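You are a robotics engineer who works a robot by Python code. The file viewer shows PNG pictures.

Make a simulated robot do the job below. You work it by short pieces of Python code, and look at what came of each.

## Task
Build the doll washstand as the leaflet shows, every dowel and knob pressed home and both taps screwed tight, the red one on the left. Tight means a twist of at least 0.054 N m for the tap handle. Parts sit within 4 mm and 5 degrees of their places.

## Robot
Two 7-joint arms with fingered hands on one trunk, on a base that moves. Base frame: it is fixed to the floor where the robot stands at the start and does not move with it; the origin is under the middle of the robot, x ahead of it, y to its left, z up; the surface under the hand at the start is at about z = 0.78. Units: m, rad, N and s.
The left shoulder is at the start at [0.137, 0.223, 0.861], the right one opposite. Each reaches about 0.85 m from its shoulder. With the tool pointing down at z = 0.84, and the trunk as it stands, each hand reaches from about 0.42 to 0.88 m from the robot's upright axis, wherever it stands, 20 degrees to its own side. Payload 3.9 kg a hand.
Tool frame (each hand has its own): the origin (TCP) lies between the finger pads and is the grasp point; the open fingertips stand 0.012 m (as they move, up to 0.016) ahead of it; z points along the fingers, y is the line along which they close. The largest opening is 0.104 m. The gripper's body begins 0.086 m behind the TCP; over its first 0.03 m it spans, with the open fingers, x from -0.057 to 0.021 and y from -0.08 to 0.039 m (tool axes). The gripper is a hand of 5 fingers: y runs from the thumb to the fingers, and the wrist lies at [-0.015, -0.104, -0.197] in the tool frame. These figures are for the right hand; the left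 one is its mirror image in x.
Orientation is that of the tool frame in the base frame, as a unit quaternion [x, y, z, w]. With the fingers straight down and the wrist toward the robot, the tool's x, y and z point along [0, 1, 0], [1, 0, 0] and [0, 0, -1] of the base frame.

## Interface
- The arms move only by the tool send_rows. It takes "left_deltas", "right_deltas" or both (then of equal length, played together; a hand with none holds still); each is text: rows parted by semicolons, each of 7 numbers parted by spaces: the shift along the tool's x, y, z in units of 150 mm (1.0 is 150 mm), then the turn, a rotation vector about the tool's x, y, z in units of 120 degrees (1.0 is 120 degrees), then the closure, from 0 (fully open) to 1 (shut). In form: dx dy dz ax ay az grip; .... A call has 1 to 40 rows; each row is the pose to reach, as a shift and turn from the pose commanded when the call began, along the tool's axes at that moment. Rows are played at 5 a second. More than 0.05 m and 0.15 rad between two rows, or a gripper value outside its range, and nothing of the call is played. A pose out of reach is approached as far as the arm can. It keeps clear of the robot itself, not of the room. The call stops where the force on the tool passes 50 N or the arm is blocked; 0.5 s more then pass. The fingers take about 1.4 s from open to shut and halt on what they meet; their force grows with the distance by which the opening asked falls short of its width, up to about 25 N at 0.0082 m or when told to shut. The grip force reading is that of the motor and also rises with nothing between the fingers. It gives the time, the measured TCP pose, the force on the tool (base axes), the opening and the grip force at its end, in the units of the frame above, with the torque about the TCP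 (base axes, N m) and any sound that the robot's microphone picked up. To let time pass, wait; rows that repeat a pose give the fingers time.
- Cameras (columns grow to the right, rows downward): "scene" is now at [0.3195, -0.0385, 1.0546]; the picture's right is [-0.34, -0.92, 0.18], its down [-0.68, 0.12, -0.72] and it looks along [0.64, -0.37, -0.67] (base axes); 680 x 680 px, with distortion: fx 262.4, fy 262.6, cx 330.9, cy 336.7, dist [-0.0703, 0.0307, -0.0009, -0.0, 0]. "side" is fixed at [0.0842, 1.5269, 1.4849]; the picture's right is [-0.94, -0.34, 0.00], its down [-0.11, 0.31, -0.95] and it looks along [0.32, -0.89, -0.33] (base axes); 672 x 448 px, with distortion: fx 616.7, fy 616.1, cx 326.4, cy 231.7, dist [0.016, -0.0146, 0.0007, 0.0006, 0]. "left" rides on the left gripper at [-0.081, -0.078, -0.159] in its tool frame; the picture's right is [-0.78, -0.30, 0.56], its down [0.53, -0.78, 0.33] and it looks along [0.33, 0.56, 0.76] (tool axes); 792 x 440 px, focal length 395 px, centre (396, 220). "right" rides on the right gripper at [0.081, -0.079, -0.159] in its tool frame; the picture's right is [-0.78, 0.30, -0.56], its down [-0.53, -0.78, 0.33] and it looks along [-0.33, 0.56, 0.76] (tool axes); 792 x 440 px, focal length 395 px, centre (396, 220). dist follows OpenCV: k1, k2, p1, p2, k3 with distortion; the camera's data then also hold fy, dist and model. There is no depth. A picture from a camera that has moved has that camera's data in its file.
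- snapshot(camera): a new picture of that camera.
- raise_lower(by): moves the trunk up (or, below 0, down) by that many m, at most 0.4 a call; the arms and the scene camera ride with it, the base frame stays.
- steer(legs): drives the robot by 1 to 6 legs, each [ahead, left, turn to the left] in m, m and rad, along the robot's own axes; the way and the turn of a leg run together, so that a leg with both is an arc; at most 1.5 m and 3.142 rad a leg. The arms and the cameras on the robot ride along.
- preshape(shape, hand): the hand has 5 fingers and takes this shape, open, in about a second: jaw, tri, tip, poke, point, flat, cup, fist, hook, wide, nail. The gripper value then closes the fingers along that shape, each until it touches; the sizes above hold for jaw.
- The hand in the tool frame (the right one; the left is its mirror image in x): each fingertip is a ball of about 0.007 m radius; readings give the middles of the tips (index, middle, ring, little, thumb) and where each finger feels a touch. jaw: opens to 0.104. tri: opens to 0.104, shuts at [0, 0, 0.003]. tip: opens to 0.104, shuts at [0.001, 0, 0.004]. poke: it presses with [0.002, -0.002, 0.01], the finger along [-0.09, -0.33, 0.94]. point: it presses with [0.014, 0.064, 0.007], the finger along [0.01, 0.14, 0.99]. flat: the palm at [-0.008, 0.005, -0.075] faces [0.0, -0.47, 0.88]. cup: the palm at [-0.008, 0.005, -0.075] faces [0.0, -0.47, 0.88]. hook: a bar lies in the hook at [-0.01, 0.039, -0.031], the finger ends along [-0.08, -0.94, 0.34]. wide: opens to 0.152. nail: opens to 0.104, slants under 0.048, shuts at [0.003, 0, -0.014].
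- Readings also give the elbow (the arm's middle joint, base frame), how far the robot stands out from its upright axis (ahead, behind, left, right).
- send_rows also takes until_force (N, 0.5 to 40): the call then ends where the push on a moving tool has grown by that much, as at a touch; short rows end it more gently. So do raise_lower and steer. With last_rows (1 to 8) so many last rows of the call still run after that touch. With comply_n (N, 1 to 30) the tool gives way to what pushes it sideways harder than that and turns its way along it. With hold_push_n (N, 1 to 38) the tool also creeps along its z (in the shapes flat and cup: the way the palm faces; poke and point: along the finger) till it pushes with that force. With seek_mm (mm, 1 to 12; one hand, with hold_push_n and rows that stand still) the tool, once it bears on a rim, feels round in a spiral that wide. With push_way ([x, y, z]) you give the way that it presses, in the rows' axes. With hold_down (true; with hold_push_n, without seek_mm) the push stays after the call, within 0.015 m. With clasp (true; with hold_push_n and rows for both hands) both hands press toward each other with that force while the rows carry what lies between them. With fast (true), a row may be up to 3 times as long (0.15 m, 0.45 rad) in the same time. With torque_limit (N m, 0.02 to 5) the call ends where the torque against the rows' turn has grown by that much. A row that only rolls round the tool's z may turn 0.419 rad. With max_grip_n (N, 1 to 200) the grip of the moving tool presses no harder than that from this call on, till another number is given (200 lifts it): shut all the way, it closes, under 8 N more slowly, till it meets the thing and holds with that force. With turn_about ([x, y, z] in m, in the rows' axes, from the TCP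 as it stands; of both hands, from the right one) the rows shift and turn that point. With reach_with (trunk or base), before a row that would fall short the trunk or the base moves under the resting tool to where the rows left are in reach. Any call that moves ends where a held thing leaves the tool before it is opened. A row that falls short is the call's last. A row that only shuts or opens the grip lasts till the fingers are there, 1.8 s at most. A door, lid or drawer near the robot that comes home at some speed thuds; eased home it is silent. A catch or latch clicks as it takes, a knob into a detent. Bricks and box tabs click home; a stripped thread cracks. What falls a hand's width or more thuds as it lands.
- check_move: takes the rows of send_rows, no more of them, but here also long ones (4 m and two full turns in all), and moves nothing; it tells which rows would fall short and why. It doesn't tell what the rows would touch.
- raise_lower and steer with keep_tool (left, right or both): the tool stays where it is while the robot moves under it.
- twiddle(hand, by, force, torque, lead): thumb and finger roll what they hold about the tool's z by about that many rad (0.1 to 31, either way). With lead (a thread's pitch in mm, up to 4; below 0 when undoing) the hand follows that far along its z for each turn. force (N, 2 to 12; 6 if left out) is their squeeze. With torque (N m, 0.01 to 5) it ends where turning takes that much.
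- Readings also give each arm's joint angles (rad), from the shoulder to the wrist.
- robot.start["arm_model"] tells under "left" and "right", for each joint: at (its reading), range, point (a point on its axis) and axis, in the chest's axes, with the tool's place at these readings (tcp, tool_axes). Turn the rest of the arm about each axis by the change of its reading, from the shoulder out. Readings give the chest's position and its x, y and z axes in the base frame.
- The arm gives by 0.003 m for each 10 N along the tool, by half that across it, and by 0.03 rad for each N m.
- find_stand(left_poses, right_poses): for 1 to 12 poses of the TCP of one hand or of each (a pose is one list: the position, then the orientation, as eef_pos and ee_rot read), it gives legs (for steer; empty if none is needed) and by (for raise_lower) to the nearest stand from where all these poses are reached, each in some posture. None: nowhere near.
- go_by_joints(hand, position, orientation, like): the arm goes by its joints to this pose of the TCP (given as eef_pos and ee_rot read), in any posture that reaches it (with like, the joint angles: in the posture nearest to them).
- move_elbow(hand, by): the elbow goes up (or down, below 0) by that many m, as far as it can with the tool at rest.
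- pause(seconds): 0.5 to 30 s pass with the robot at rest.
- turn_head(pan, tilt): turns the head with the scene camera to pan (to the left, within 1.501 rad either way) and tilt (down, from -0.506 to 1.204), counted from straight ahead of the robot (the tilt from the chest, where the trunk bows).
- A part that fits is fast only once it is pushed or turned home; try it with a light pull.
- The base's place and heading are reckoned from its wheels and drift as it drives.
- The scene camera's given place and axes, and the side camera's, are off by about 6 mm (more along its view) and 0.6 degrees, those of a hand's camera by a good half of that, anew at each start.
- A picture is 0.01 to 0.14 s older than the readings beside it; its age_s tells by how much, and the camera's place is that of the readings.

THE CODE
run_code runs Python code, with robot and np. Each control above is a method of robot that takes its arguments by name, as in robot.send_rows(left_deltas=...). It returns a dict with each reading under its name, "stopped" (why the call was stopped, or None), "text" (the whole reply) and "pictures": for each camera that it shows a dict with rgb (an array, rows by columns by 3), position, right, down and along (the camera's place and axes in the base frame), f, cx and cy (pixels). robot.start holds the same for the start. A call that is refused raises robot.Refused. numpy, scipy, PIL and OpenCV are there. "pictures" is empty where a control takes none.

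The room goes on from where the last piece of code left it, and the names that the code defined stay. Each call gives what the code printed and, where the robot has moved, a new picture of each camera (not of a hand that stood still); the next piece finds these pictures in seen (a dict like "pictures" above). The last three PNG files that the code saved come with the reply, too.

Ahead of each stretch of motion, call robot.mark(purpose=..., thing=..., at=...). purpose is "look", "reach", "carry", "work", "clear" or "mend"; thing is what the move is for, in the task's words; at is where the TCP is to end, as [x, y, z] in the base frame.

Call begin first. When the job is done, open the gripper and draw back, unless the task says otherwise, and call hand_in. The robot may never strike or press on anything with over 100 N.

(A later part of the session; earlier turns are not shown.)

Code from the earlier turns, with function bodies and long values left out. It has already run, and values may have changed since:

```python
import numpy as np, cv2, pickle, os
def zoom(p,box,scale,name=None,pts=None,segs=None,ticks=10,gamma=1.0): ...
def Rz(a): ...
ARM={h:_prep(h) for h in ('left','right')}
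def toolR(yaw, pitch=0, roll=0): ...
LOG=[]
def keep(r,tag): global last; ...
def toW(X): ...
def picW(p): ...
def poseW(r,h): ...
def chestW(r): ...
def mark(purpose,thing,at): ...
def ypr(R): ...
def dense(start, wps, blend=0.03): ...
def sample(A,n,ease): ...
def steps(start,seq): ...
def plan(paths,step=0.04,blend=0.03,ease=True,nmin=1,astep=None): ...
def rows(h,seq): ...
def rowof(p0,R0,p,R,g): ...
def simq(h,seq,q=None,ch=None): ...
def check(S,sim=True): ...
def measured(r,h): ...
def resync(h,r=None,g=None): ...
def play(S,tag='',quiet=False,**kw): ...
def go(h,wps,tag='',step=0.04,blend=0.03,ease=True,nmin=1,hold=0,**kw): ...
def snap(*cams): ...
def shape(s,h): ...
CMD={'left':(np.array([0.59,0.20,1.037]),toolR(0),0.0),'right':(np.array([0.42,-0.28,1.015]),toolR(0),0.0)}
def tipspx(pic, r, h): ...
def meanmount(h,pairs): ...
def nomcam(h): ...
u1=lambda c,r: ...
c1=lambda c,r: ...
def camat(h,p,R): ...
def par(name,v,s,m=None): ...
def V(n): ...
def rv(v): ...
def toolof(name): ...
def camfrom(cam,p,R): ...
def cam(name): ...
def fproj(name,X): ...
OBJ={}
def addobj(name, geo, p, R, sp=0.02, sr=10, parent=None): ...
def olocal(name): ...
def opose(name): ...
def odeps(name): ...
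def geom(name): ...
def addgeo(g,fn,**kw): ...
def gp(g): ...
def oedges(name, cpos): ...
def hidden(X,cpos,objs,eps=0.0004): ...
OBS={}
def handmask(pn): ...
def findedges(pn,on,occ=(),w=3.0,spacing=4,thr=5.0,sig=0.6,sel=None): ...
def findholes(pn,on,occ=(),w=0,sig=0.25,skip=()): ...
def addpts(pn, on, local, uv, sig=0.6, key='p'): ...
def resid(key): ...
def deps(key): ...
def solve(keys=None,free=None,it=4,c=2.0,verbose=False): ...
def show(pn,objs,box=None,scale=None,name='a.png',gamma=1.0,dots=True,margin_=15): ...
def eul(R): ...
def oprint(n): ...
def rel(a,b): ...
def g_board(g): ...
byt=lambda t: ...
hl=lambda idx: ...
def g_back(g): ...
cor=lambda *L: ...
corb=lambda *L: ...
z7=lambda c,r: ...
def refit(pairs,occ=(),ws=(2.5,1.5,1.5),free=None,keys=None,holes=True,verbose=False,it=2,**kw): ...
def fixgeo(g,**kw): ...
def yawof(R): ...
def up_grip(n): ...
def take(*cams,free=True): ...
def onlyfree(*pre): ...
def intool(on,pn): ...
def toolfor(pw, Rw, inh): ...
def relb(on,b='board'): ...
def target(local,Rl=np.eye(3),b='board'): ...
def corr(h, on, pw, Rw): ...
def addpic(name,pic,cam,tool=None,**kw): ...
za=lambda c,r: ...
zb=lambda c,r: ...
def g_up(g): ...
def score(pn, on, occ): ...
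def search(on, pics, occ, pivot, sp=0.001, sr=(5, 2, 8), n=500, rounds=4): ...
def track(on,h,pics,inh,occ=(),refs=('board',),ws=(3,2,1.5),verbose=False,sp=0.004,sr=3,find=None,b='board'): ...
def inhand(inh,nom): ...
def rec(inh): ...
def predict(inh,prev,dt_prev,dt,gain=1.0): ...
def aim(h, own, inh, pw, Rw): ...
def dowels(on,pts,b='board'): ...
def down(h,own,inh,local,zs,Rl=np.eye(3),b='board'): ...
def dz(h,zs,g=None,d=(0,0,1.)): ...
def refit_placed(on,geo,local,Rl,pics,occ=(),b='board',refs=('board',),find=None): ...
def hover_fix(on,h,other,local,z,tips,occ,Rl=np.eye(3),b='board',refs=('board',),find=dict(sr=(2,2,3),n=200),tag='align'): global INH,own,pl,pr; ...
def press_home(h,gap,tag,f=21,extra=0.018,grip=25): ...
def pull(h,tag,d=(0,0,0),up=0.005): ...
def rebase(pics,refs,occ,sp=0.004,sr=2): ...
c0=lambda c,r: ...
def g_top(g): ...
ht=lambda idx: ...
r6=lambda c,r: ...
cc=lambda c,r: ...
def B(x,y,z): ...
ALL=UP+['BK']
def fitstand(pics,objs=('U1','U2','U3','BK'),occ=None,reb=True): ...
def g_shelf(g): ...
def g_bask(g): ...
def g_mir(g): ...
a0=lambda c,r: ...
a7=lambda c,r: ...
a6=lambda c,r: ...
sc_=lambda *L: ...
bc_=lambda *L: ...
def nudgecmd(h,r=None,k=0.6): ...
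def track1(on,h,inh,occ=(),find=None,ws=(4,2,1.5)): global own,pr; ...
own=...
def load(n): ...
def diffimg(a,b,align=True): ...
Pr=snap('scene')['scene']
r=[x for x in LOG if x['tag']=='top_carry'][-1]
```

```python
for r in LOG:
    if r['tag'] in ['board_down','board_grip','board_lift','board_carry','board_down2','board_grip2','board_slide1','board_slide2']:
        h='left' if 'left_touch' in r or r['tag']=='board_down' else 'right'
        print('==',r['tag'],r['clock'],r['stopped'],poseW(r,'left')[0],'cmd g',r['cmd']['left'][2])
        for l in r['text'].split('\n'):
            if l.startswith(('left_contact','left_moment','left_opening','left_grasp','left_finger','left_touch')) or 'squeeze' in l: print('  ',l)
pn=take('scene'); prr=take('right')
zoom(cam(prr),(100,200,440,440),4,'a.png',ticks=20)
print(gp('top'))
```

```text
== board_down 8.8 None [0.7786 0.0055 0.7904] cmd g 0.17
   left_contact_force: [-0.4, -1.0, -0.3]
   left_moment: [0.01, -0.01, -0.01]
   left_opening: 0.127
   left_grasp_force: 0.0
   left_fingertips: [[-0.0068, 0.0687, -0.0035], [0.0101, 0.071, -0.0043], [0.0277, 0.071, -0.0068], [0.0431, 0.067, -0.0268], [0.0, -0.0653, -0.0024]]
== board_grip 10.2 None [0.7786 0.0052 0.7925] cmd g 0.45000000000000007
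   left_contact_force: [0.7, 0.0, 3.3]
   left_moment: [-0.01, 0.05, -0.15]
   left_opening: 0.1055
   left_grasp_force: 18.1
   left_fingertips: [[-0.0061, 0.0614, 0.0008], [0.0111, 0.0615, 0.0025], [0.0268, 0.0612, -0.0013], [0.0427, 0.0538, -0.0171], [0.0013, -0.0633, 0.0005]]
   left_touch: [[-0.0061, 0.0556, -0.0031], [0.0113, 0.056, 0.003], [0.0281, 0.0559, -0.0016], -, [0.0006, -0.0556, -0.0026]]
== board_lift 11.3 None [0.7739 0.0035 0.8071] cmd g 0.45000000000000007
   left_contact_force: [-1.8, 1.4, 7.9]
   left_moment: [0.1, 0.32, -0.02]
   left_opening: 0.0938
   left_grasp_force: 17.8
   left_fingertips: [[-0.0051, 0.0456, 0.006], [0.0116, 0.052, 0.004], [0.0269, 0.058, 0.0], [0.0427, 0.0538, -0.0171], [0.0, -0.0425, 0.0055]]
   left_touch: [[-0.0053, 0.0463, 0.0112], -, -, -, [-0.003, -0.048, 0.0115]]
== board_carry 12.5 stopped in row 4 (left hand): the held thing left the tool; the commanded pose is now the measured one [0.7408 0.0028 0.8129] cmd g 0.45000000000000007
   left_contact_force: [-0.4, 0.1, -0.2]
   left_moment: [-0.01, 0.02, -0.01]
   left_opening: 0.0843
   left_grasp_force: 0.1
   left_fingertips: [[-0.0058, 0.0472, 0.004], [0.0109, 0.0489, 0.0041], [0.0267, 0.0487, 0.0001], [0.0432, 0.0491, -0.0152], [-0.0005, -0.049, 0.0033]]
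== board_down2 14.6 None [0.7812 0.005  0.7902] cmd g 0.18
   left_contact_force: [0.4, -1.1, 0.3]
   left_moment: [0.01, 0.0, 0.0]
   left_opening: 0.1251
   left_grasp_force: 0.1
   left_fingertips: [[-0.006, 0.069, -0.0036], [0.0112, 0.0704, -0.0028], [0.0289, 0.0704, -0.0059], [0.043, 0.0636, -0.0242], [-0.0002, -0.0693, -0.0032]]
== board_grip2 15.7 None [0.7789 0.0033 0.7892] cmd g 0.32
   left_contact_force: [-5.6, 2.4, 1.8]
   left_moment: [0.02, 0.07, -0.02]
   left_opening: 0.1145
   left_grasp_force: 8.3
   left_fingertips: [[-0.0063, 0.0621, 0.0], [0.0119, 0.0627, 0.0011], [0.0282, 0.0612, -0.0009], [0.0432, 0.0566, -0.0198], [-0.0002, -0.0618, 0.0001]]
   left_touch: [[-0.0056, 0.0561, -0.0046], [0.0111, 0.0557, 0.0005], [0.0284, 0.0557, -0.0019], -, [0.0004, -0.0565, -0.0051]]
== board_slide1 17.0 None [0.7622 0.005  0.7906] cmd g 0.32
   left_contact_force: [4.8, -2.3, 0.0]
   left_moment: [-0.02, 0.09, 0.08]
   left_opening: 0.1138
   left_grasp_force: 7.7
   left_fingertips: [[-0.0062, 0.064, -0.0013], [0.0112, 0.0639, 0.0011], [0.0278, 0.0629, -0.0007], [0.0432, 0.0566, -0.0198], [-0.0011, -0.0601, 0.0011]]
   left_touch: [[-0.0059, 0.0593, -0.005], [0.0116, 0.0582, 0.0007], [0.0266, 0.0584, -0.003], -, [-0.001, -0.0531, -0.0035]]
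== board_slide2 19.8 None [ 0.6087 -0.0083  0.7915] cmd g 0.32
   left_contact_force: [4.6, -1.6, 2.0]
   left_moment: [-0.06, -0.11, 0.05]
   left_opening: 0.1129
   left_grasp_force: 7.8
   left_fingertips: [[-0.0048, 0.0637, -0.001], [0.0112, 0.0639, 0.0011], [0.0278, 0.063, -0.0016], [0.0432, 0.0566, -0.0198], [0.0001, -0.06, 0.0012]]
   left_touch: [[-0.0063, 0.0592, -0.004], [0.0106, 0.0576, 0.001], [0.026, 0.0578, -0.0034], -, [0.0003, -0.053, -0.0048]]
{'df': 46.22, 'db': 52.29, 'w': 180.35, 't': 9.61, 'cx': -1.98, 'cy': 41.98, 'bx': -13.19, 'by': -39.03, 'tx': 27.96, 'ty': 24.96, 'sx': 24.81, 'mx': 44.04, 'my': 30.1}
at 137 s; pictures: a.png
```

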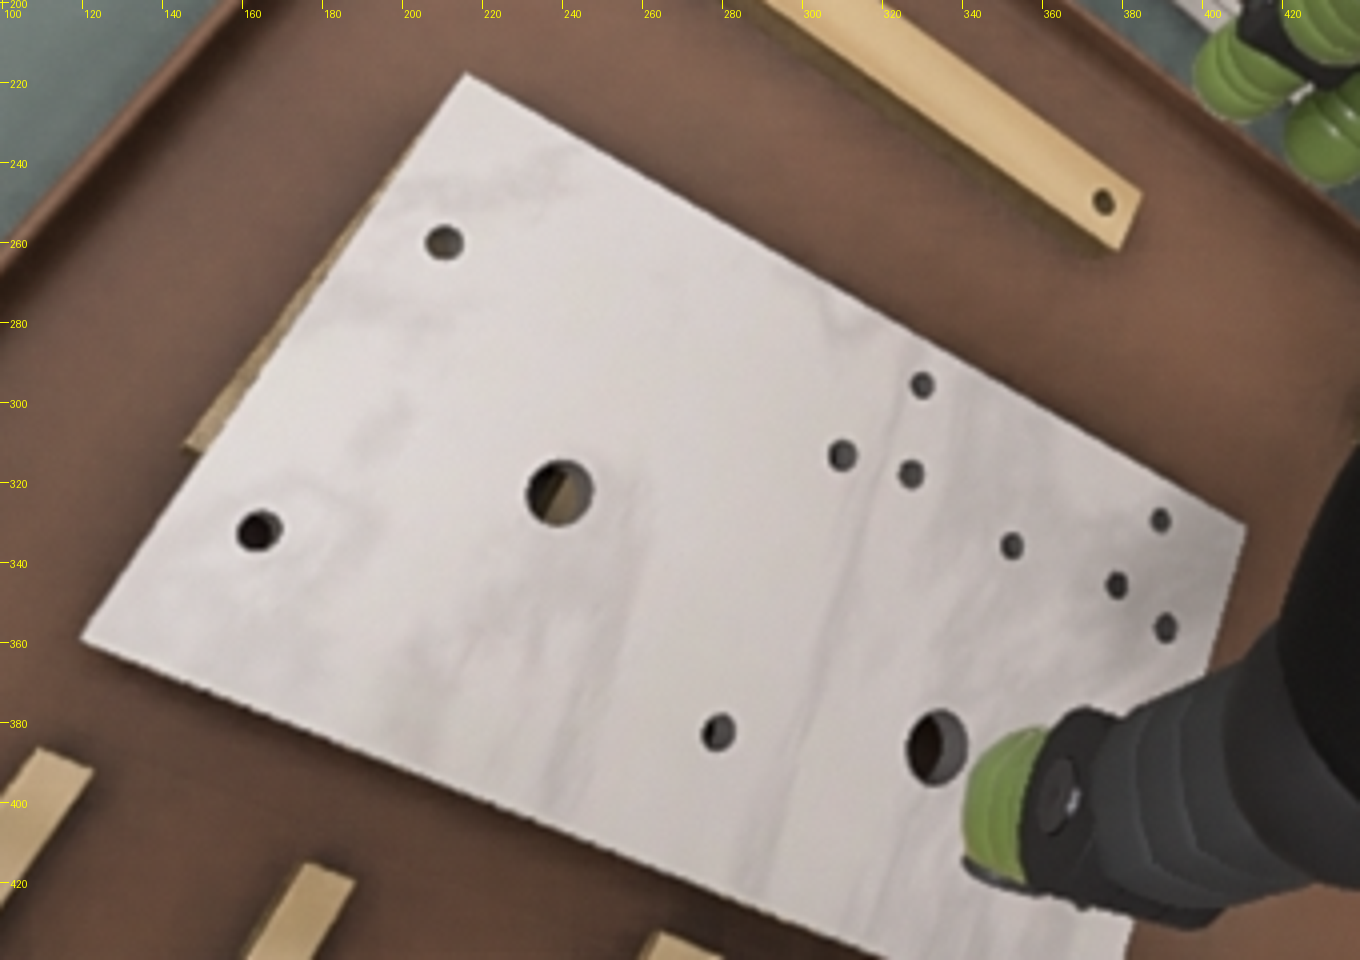

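```python
pl=take('left')
pics=[pn,prr]
for o in ['tp2','s2','bs','mr']: oprint(o)
refit([(prr,'tp2'),(pn,'tp2')],occ=['tp2'],ws=(3,2,1.5),free=['pic:'+prr,'pic:'+pn])
print(V('pic:'+prr)*1000,V('pic:'+pn)*1000)
p,R=opose('s2'); addobj('s2b','shelf',p,R,[0.004,0.004,0.0005],[0.1,0.1,3])
refit([(pn,'s2b')],occ=['s2b'],ws=(3,2,1.5),free=['obj:s2b']); oprint('s2b')
show(pn,['tp2','s2b','bs','mr'],name='a.png',gamma=0.8)
print(gp('shelf'))
show(pl,ALL,box=(0,0,792,440),name='b.png')
```

```text
tp2 [ 481.1 -335.8  804. ] rpy [-0.08  0.21  3.72] sd [0.09 0.09 0.31] [0.17 0.22 0.06]
s2 [ 389.3 -383.5  795.4] rpy [-0.11 -0.06  0.51] sd [1.1  2.29 2.08] [0.29 0.28 0.44]
bs [ 390.9 -508.   784.2] rpy [-0.07  0.08  0.48] sd [0.76 2.07 1.47] [0.29 0.28 0.79]
mr [ 590.4 -493.2  795.2] rpy [-0.05  0.06  0.12] sd [1.59 1.8  1.79] [0.29 0.29 1.08]
[-0.719   0.1024  0.2765  0.26    0.1624  0.9729] [-0.6084  0.1865  0.1593 -0.4136  0.4004 -0.8062]
s2b [ 388.  -383.2  795.3] rpy [-0.11 -0.06  1.59] sd [0.57 0.67 0.49] [0.1  0.1  0.79]
a.png box (380, 262, 566, 418) scale 6.410
{'d': 80.09, 'w': 70.67, 't': 4.0}
b.png box (0, 0, 792, 440) scale 1.641
at 137 s; pictures: a.png, b.png
```

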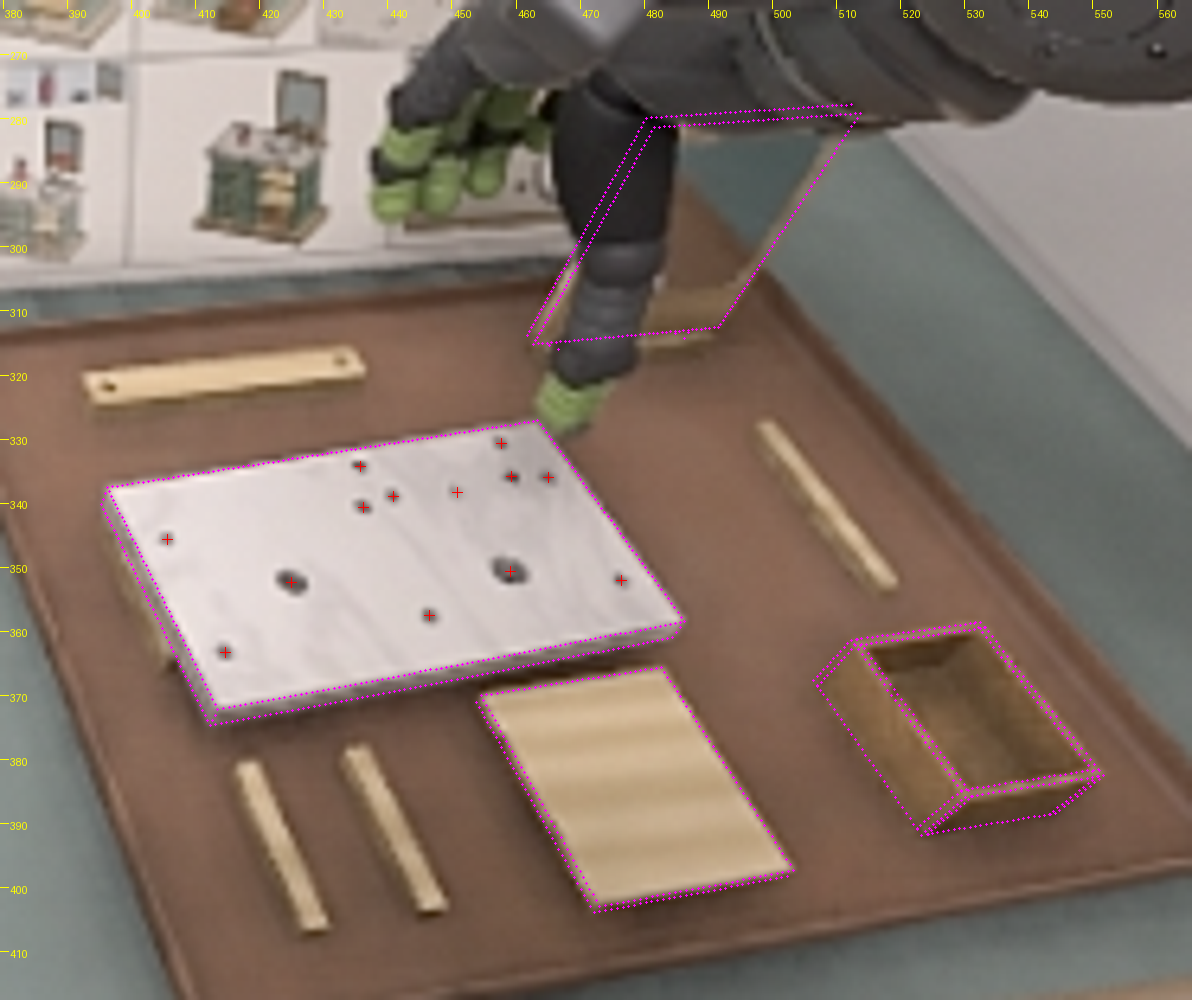

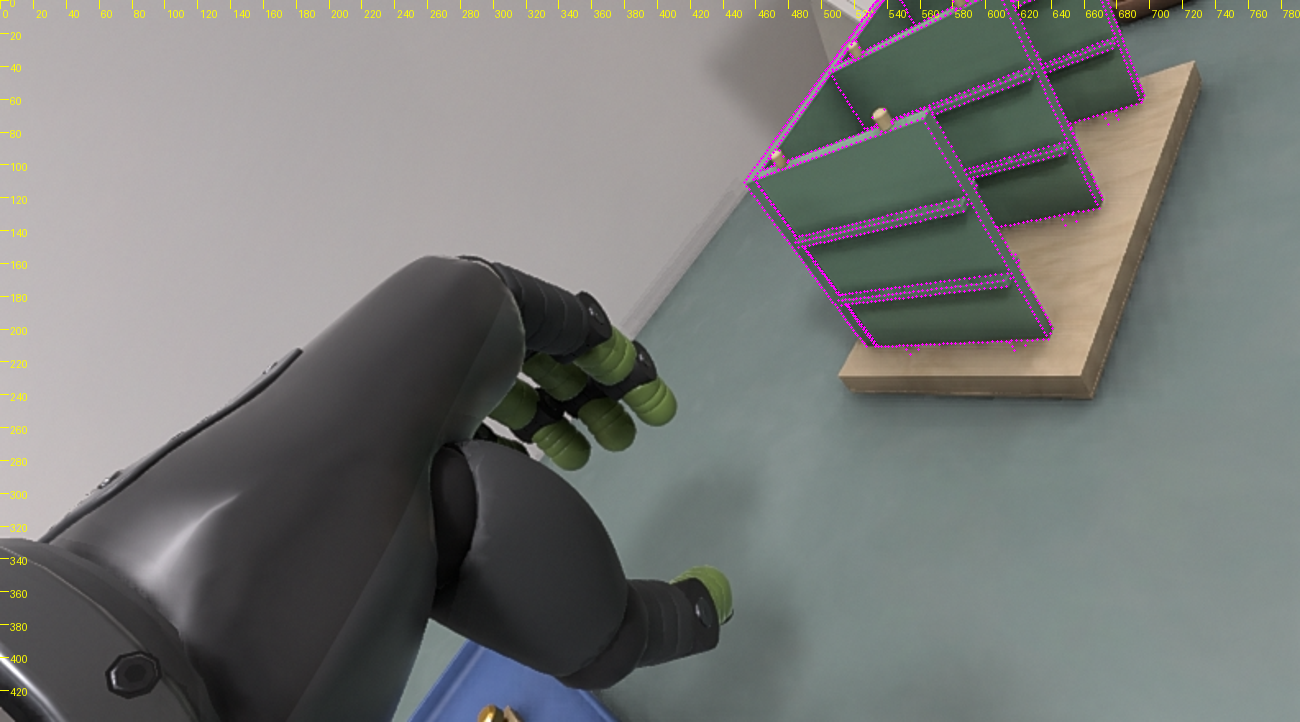

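```python
pT,RT=opose('tp2'); yT=yawof(RT)
Rg=toolR(yT,2.0); pg=pT+Rz(yT)@np.array([0.003+0.0035,0.003,0]); pg[2]=0.7962
print(pg,Rg[:,1],Rg[:,2])
mark('mend','marble top',pg)
S=plan({'right':[(pg+[0,0,0.05],Rg,0.24),(pg+[0,0,0.02],Rg,0.24)]},step=0.03)
print(check(S))
r=play(S,'top2_hover',max_grip_n=200)
print(r['right_fingertips'])
prr=take('right')
refit([(prr,'tp2')],occ=['tp2'],ws=(3,2,1.5),free=['pic:'+prr]); print(V('pic:'+prr)*1000)
print(intool('tp2',prr)[0]*1000,eul(intool('tp2',prr)[1]), toolof(prr)[0]-CMD['right'][0])
```

```text
[ 0.4874 -0.3324  0.7962] [0.9973 0.0648 0.0349] [ 0.0348  0.0023 -0.9994]
right 6 rows; sim err 0.0001 margin 0.43 elbow zmin 1.03 q end [ 1.37  1.35 -1.36  2.08  0.96 -0.98  0.82] elb [ 0.14 -0.54  1.03]
every row is in reach
True
t=138.9 stopped=None
  right [ 0.4861 -0.3316  0.8157] yaw 3.94 z [ 0.0327  0.003  -0.9995] F [ 0.4  0.6 -0.5] M [-0.03 -0.    0.  ] open 0.1115 gf 0.2 
     q [1.346, 1.349, -1.328, 2.086, 0.958, -0.99, 0.824] elb [ 0.138 -0.538  1.034]
  | right joints allow a turn about the tool's z of: [2.269, -3.491]
  meas-cmd right [-1.3  0.8 -0.5] [0.03 0.12 0.22]
[[0.0059, 0.0622, 0.0016], [-0.0106, 0.0637, 0.0018], [-0.0282, 0.0644, -0.0033], [-0.0431, 0.0619, -0.0227], [0.0001, -0.0642, -0.0012]]
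[-0.426   0.4714 -0.1043 -0.3024 -0.5649 -0.0605]
[-4.1052 -6.3788 11.1786] [179.89  -2.19  90.14] [-0.0006  0.0011 -0.0008]
at 139 s; pictures: scene, right, side
```

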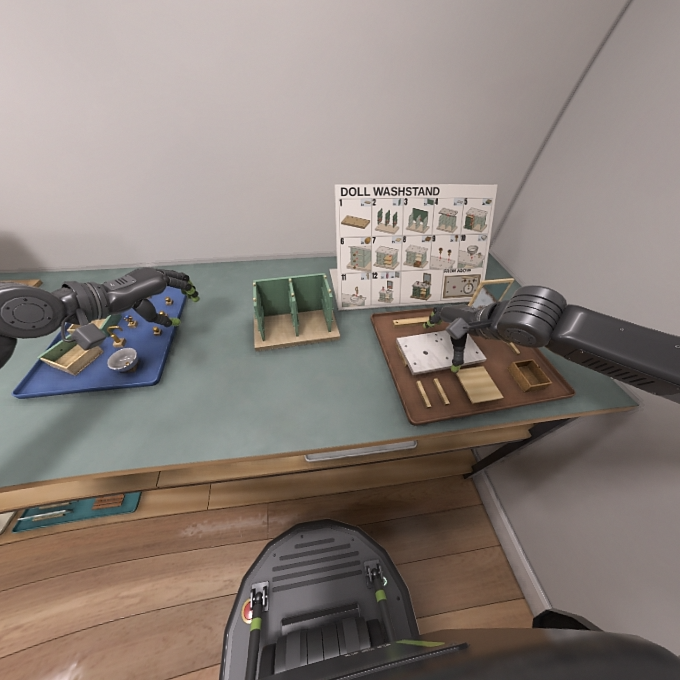

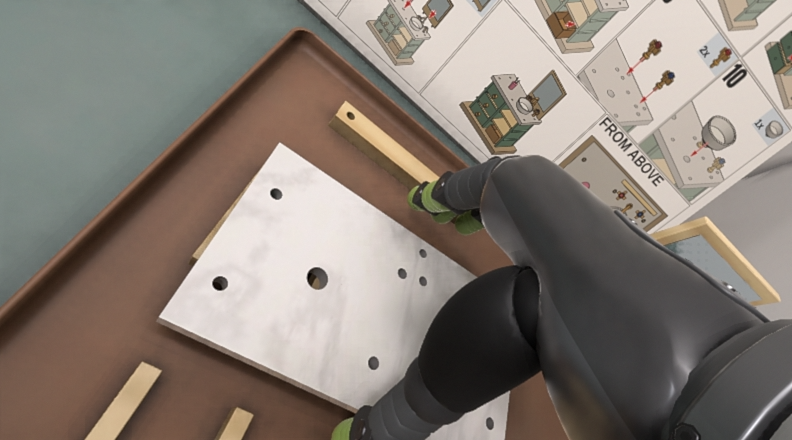

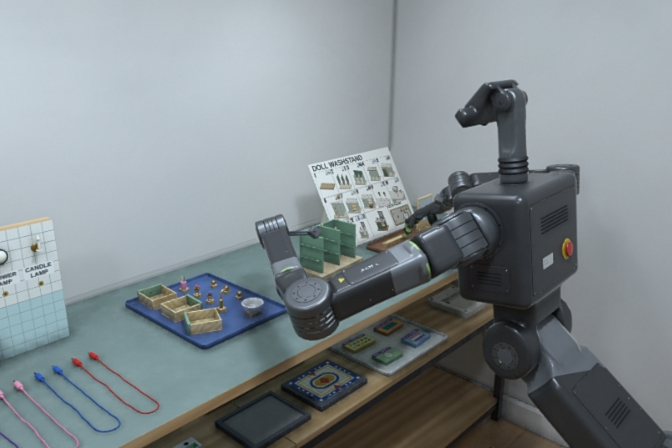

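```python
p0,R0,g0=CMD['right']; pg2=np.array([p0[0]+0.0003,p0[1]-0.0012,0.7966])
r=go('right',[(pg2,None,None)],'top2_down',step=0.006,until_force=3)
print(r.get('right_touch'))
if r['stopped'] is None:
    r=play({'right':[(pg2,R0,0.44)]},'top2_grip',max_grip_n=25)
    print(r['right_fingertips']); print(r.get('right_touch'))
    prr=take('right')
    for k in [k for k in OBS if k[1]=='h']: del OBS[k]
    addobj('h','top',*opose('tp2'),0.004,3)
    refit([(prr,'h')],occ=['h'],ws=(5,3,1.5),free=['obj:h']); oprint('h'); INH=intool('h',prr); print(INH[0]*1000,eul(INH[1]))
```

```text
t=140.3 stopped=None
  right [ 0.488  -0.3324  0.7955] yaw 3.94 z [ 0.0327  0.003  -0.9995] F [-0.4  0.3 -0.2] M [ 0.01 -0.01 -0.05] open 0.1115 gf 0.0 
     q [1.306, 1.344, -1.346, 2.072, 0.909, -0.948, 0.845] elb [ 0.139 -0.542  1.026]
  | right joints allow a turn about the tool's z of: [2.269, -3.491]
  meas-cmd right [ 0.3  1.1 -1.1] [0.03 0.12 0.22]
None
t=141.4 stopped=None
  right [ 0.4856 -0.3334  0.7971] yaw 3.94 z [ 0.0316  0.0013 -0.9995] F [ 0.6 -0.3  3.7] M [-0.05  0.17  0.01] open 0.0969 gf 15.5 
     q [1.307, 1.344, -1.344, 2.072, 0.915, -0.953, 0.843] elb [ 0.139 -0.542  1.026]
  | left_mean force: [0.28, -0.17, -0.18]
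  | right_mean force: [-0.35, -0.1, 1.36]
  | right_touch: [[0.0065, 0.0488, -0.0065], [-0.0109, 0.0473, 0.0017], [-0.0283, 0.0476, -0.0006], -, [0.0016, -0.0501, -0.0106]]
  | right joints allow a turn about the tool's z of: [2.269, -3.491]
  meas-cmd right [-2.1  0.2  0.5] [-0.06  0.19  0.22]
[[0.0058, 0.0504, 0.0042], [-0.011, 0.0523, 0.0041], [-0.0279, 0.0522, 0.0003], [-0.0433, 0.0502, -0.0151], [-0.0004, -0.0599, 0.0021]]
[[0.0065, 0.0488, -0.0065], [-0.0109, 0.0473, 0.0017], [-0.0283, 0.0476, -0.0006], None, [0.0016, -0.0501, -0.0106]]
h [ 481.8 -336.2  804.3] rpy [-0.1  -0.77  3.95] sd [0.04 0.03 0.09] [0.08 0.12 0.03]
[-2.704  -4.7685 -6.9553] [179.94  -1.05  89.91]
at 141 s; pictures: scene, right, side
```

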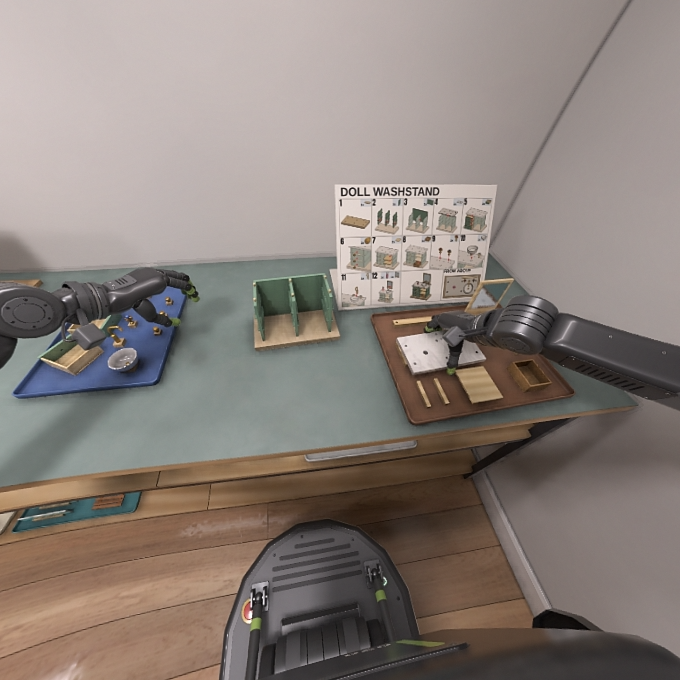

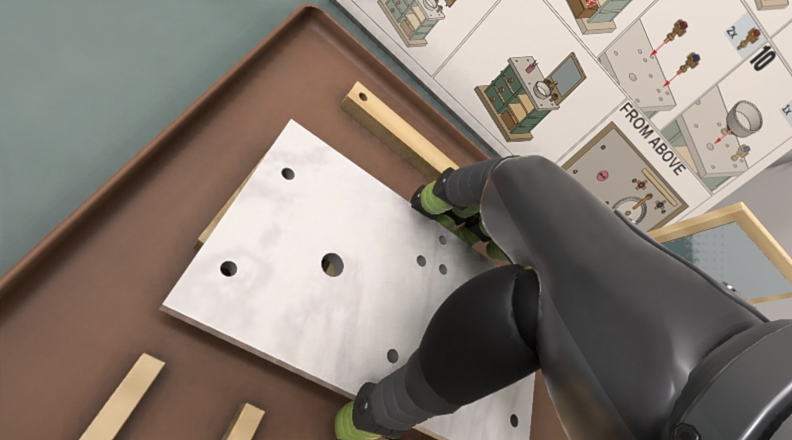

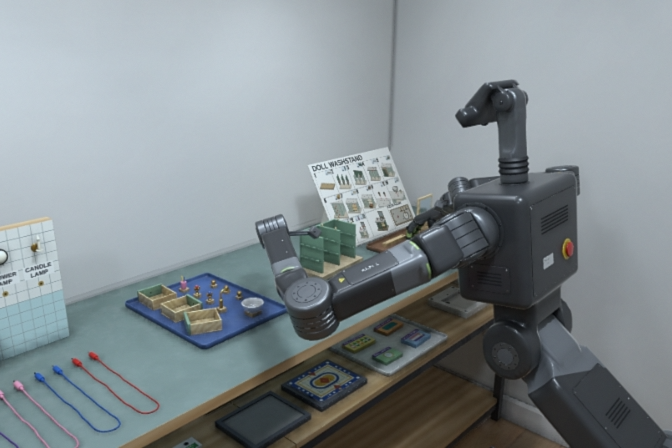

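```python
mark('carry','marble top',B(0.005,0,0.125))
r=play(dz('right',[0.002,0.005,0.009,0.013,0.016]),'top2_lift')
print(r['right_fingertips']); 
INH=track1('h','right',INH); print(INH[0]*1000,eul(INH[1]))
```

```text
t=142.9 stopped=None
  right [ 0.4857 -0.3324  0.8114] yaw 4.01 z [ 0.0321  0.0058 -0.9995] F [-0.7 -0.3 -4.6] M [-0.02  0.02  0.  ] open 0.0906 gf 20.5 
     q [1.33, 1.354, -1.321, 2.086, 0.953, -0.981, 0.824] elb [ 0.137 -0.541  1.032]
  | right_touch: [[0.0061, 0.0497, -0.0023], [-0.0114, 0.0498, 0.0012], [-0.0271, 0.0495, 0.0005], -, [0.0005, -0.0489, -0.0077]]
  | right joints allow a turn about the tool's z of: [2.269, -3.491]
  meas-cmd right [-1.9  1.2 -1.2] [0.19 0.16 0.3 ]
[[0.0059, 0.0516, 0.0029], [-0.0096, 0.054, 0.0034], [-0.0279, 0.0522, 0.0003], [-0.0432, 0.0466, -0.0137], [0.0012, -0.0563, 0.0034]]
207 med 0.08 h [ 481.  -334.4  817.7] rpy [ 1.79 -3.21  3.11] sd [0.08 0.03 0.16] [0.12 0.23 0.04]
[-2.3636 -5.2229 -6.7915] [-178.39    1.35   90.86]
at 143 s; pictures: scene, right, side
```

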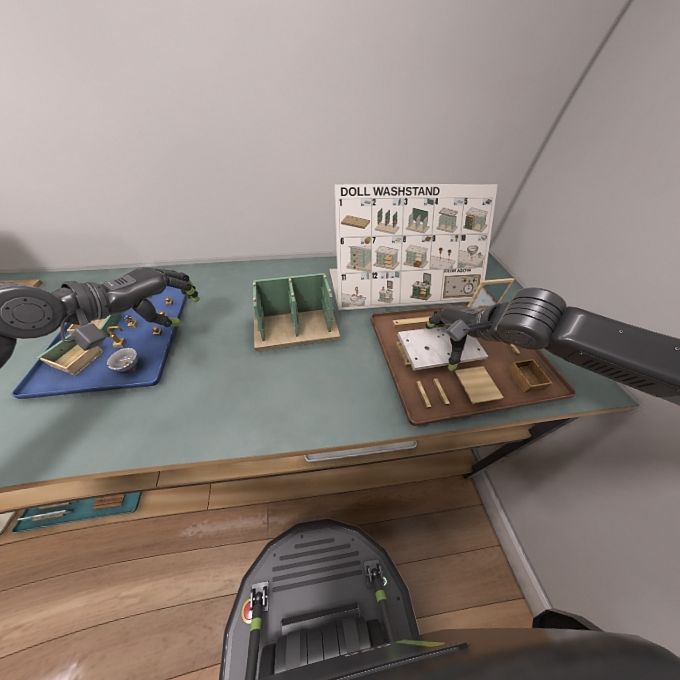

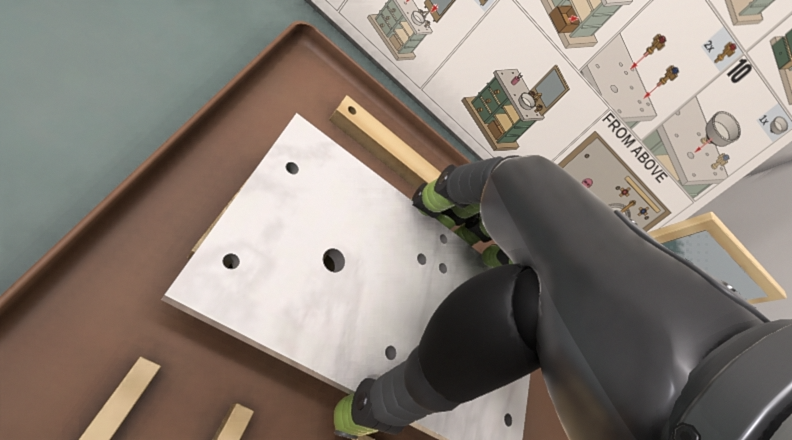

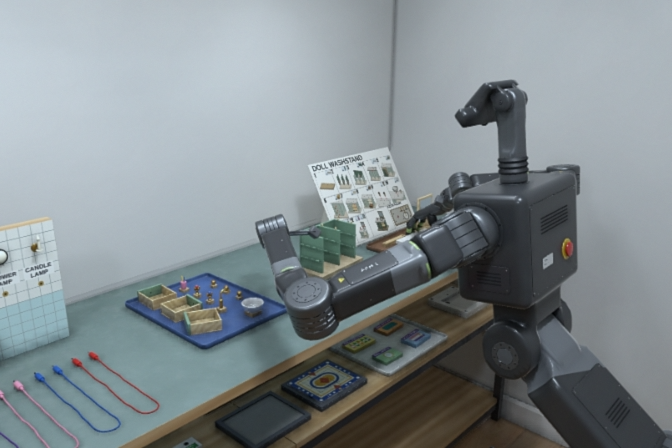

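```python
p0,R0,g0=CMD['right']
r=go('right',[(np.array([0.482,-0.19,0.817]),None,None)],'top2_low',step=0.016)
print(r['right_fingertips']); 
if r['stopped'] is None:
    INH=track1('h','right',INH,ws=(6,4,2,1.5)); print(INH[0]*1000,eul(INH[1]))
```

```text
t=146.6 stopped=None
  right [ 0.482  -0.1896  0.8165] yaw 4.01 z [ 0.0321  0.0058 -0.9995] F [ 0.1  0.  -4.4] M [ 0.06 -0.01  0.02] open 0.0966 gf 25.3 
     q [1.396, 0.984, -1.367, 2.208, 0.759, -1.339, 1.192] elb [ 0.243 -0.488  1.   ]
  | right_touch: [[0.0058, 0.0483, 0.0006], [-0.0105, 0.0482, 0.0021], [-0.0278, 0.0486, 0.0011], -, [0.0014, -0.0495, -0.0072]]
  | right joints allow a turn about the tool's z of: [1.745, -4.014]
  meas-cmd right [ 0.   0.4 -0.5] [0.19 0.16 0.3 ]
[[0.0058, 0.051, 0.0033], [-0.0109, 0.0515, 0.0042], [-0.0278, 0.0529, 0.0002], [-0.0432, 0.0466, -0.0137], [-0.0002, -0.0573, 0.0023]]
190 med 0.15 h [ 477.1 -192.2  822.9] rpy [ 1.82 -1.9   3.55] sd [0.06 0.02 0.12] [0.08 0.15 0.04]
[-2.7425 -4.1843 -6.1575] [-178.28    0.01   90.38]
at 147 s; pictures: scene, right, side
```

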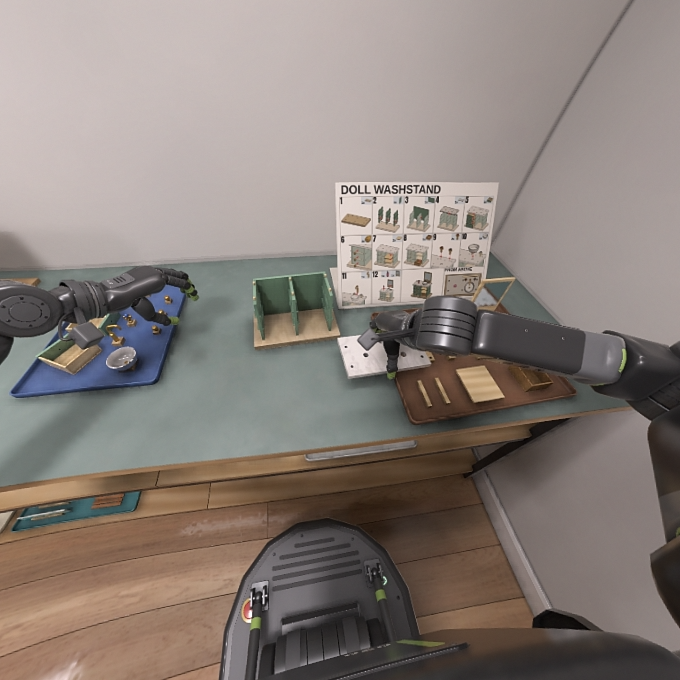

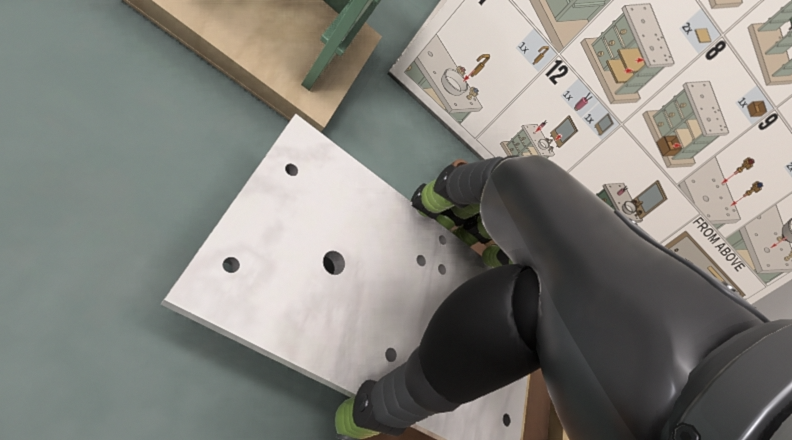

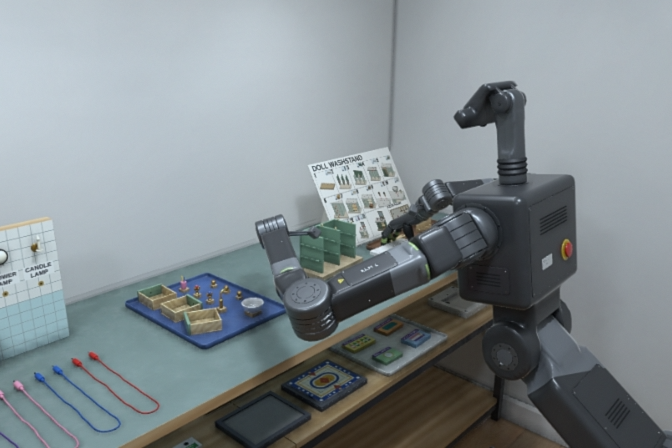

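```python
tp,tR=aim('right',own,INH,*target([0,0,0.1415]))
print(tp,tR[:,2],ypr(tR)[0])
S=plan({'right':[(np.array([0.478,-0.07,0.895]),None,None),(np.array([0.485,tp[1]-0.008,tp[2]+0.002]),tR,None),(tp,tR,None)]},step=0.018,blend=0.022)
for p,R,g in S['right']: print(np.round(p,3),end=' ')
print(check(S))
```

```text
[ 0.6146 -0.009   0.9285] [ 0.0035 -0.0314 -0.9995] 3.407638594267997
[ 0.482 -0.183  0.821] [ 0.481 -0.171  0.829] [ 0.481 -0.156  0.839] [ 0.48  -0.141  0.849] [ 0.48  -0.127  0.858] [ 0.479 -0.112  0.868] [ 0.479 -0.097  0.878] [ 0.478 -0.082  0.887] [ 0.479 -0.067  0.897] [ 0.48  -0.052  0.907] [ 0.482 -0.038  0.917] [ 0.485 -0.024  0.926] [ 0.496 -0.017  0.93 ] [ 0.513 -0.015  0.93 ] [ 0.531 -0.014  0.93 ] [ 0.549 -0.013  0.93 ] [ 0.567 -0.012  0.929] [ 0.585 -0.011  0.929] [ 0.6   -0.01   0.929] [ 0.61  -0.009  0.929] [ 0.615 -0.009  0.928] right 21 rows; sim err 0.0001 margin 0.25 elbow zmin 1.00 q end [ 1.7   0.25 -1.32  1.42  0.93 -1.52  1.04] elb [ 0.38 -0.29  1.06]
every row is in reach
True
at 147 s; pictures: scene, side
```

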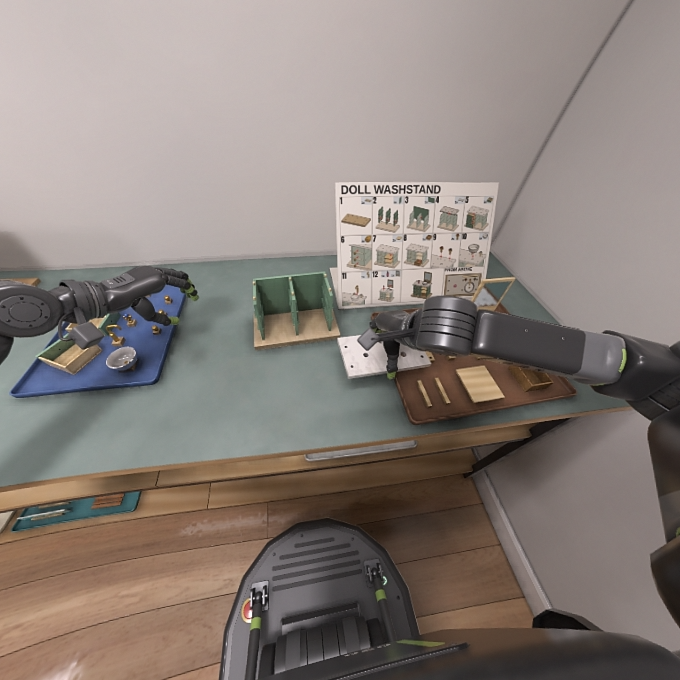

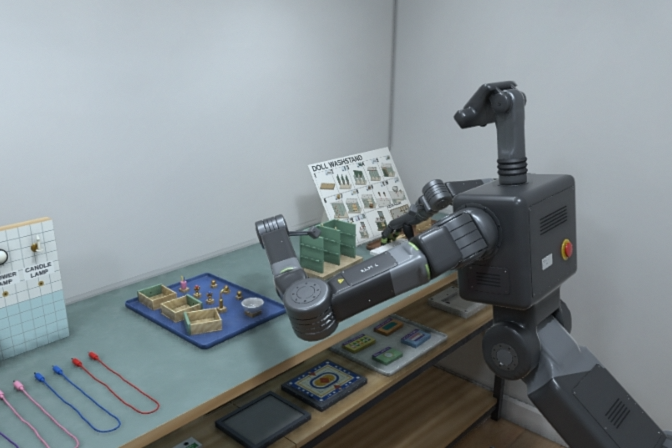

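```python
tp2_,tR=aim('right',own,INH,*target([0,0,0.134]))
S['right']=S['right'][:-1]+[(tp-[0.0005,0,0.002],tR,0.44),(tp2_,tR,0.44)]
r=play(S,'top2_carry')
print(r['right_fingertips'])
if r['stopped'] is None:
    pr,pl=take('right','left'); own=pr
    INH=track('h','right',[pr,pl],INH,occ=ALL,refs=('board','U3','U2'),ws=(5,3,2,1.5)); print(INH[0]*1000,eul(INH[1]))
    show(pr,ALL+['h'],name='a.png'); show(pl,ALL+['h'],name='b.png')
```

```text
t=151.9 stopped=None
  right [ 0.6129 -0.0078  0.9195] yaw 3.53 z [ 0.005  -0.0293 -0.9996] F [-0.3 -0.  -4.6] M [ 0.   -0.01 -0.02] open 0.0965 gf 25.1 
     q [1.688, 0.258, -1.339, 1.447, 0.918, -1.504, 1.061] elb [ 0.374 -0.291  1.053]
  | right_touch: [[0.0056, 0.0476, -0.0005], [-0.0111, 0.0479, 0.0025], [-0.0281, 0.0479, 0.0009], -, [0.0012, -0.0502, -0.0073]]
  | right joints allow a turn about the tool's z of: [1.571, -1.92]
  meas-cmd right [-1.7  1.2 -1.5] [ 0.12 -0.08  0.13]
[[0.0058, 0.051, 0.0033], [-0.0109, 0.0515, 0.0042], [-0.0278, 0.0529, 0.0002], [-0.0424, 0.0461, -0.0138], [-0.0002, -0.0573, 0.0023]]
R95 250 med 0.09 >1: 0; L96 72 med 0.05 >1: 0; 
h in board [ -0.14   0.11 132.21] rpy [-0.16 -0.65 -0.18] sd [0.14 0.14 0.16] [0.07 0.08 0.07]
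[-2.6854 -4.3461 -5.379 ] [-178.38    0.4    90.37]
a.png box (139, 99, 552, 440) scale 2.933
b.png box (408, 0, 712, 229) scale 4.276
at 152 s; pictures: scene, right, side, a.png, b.png
```

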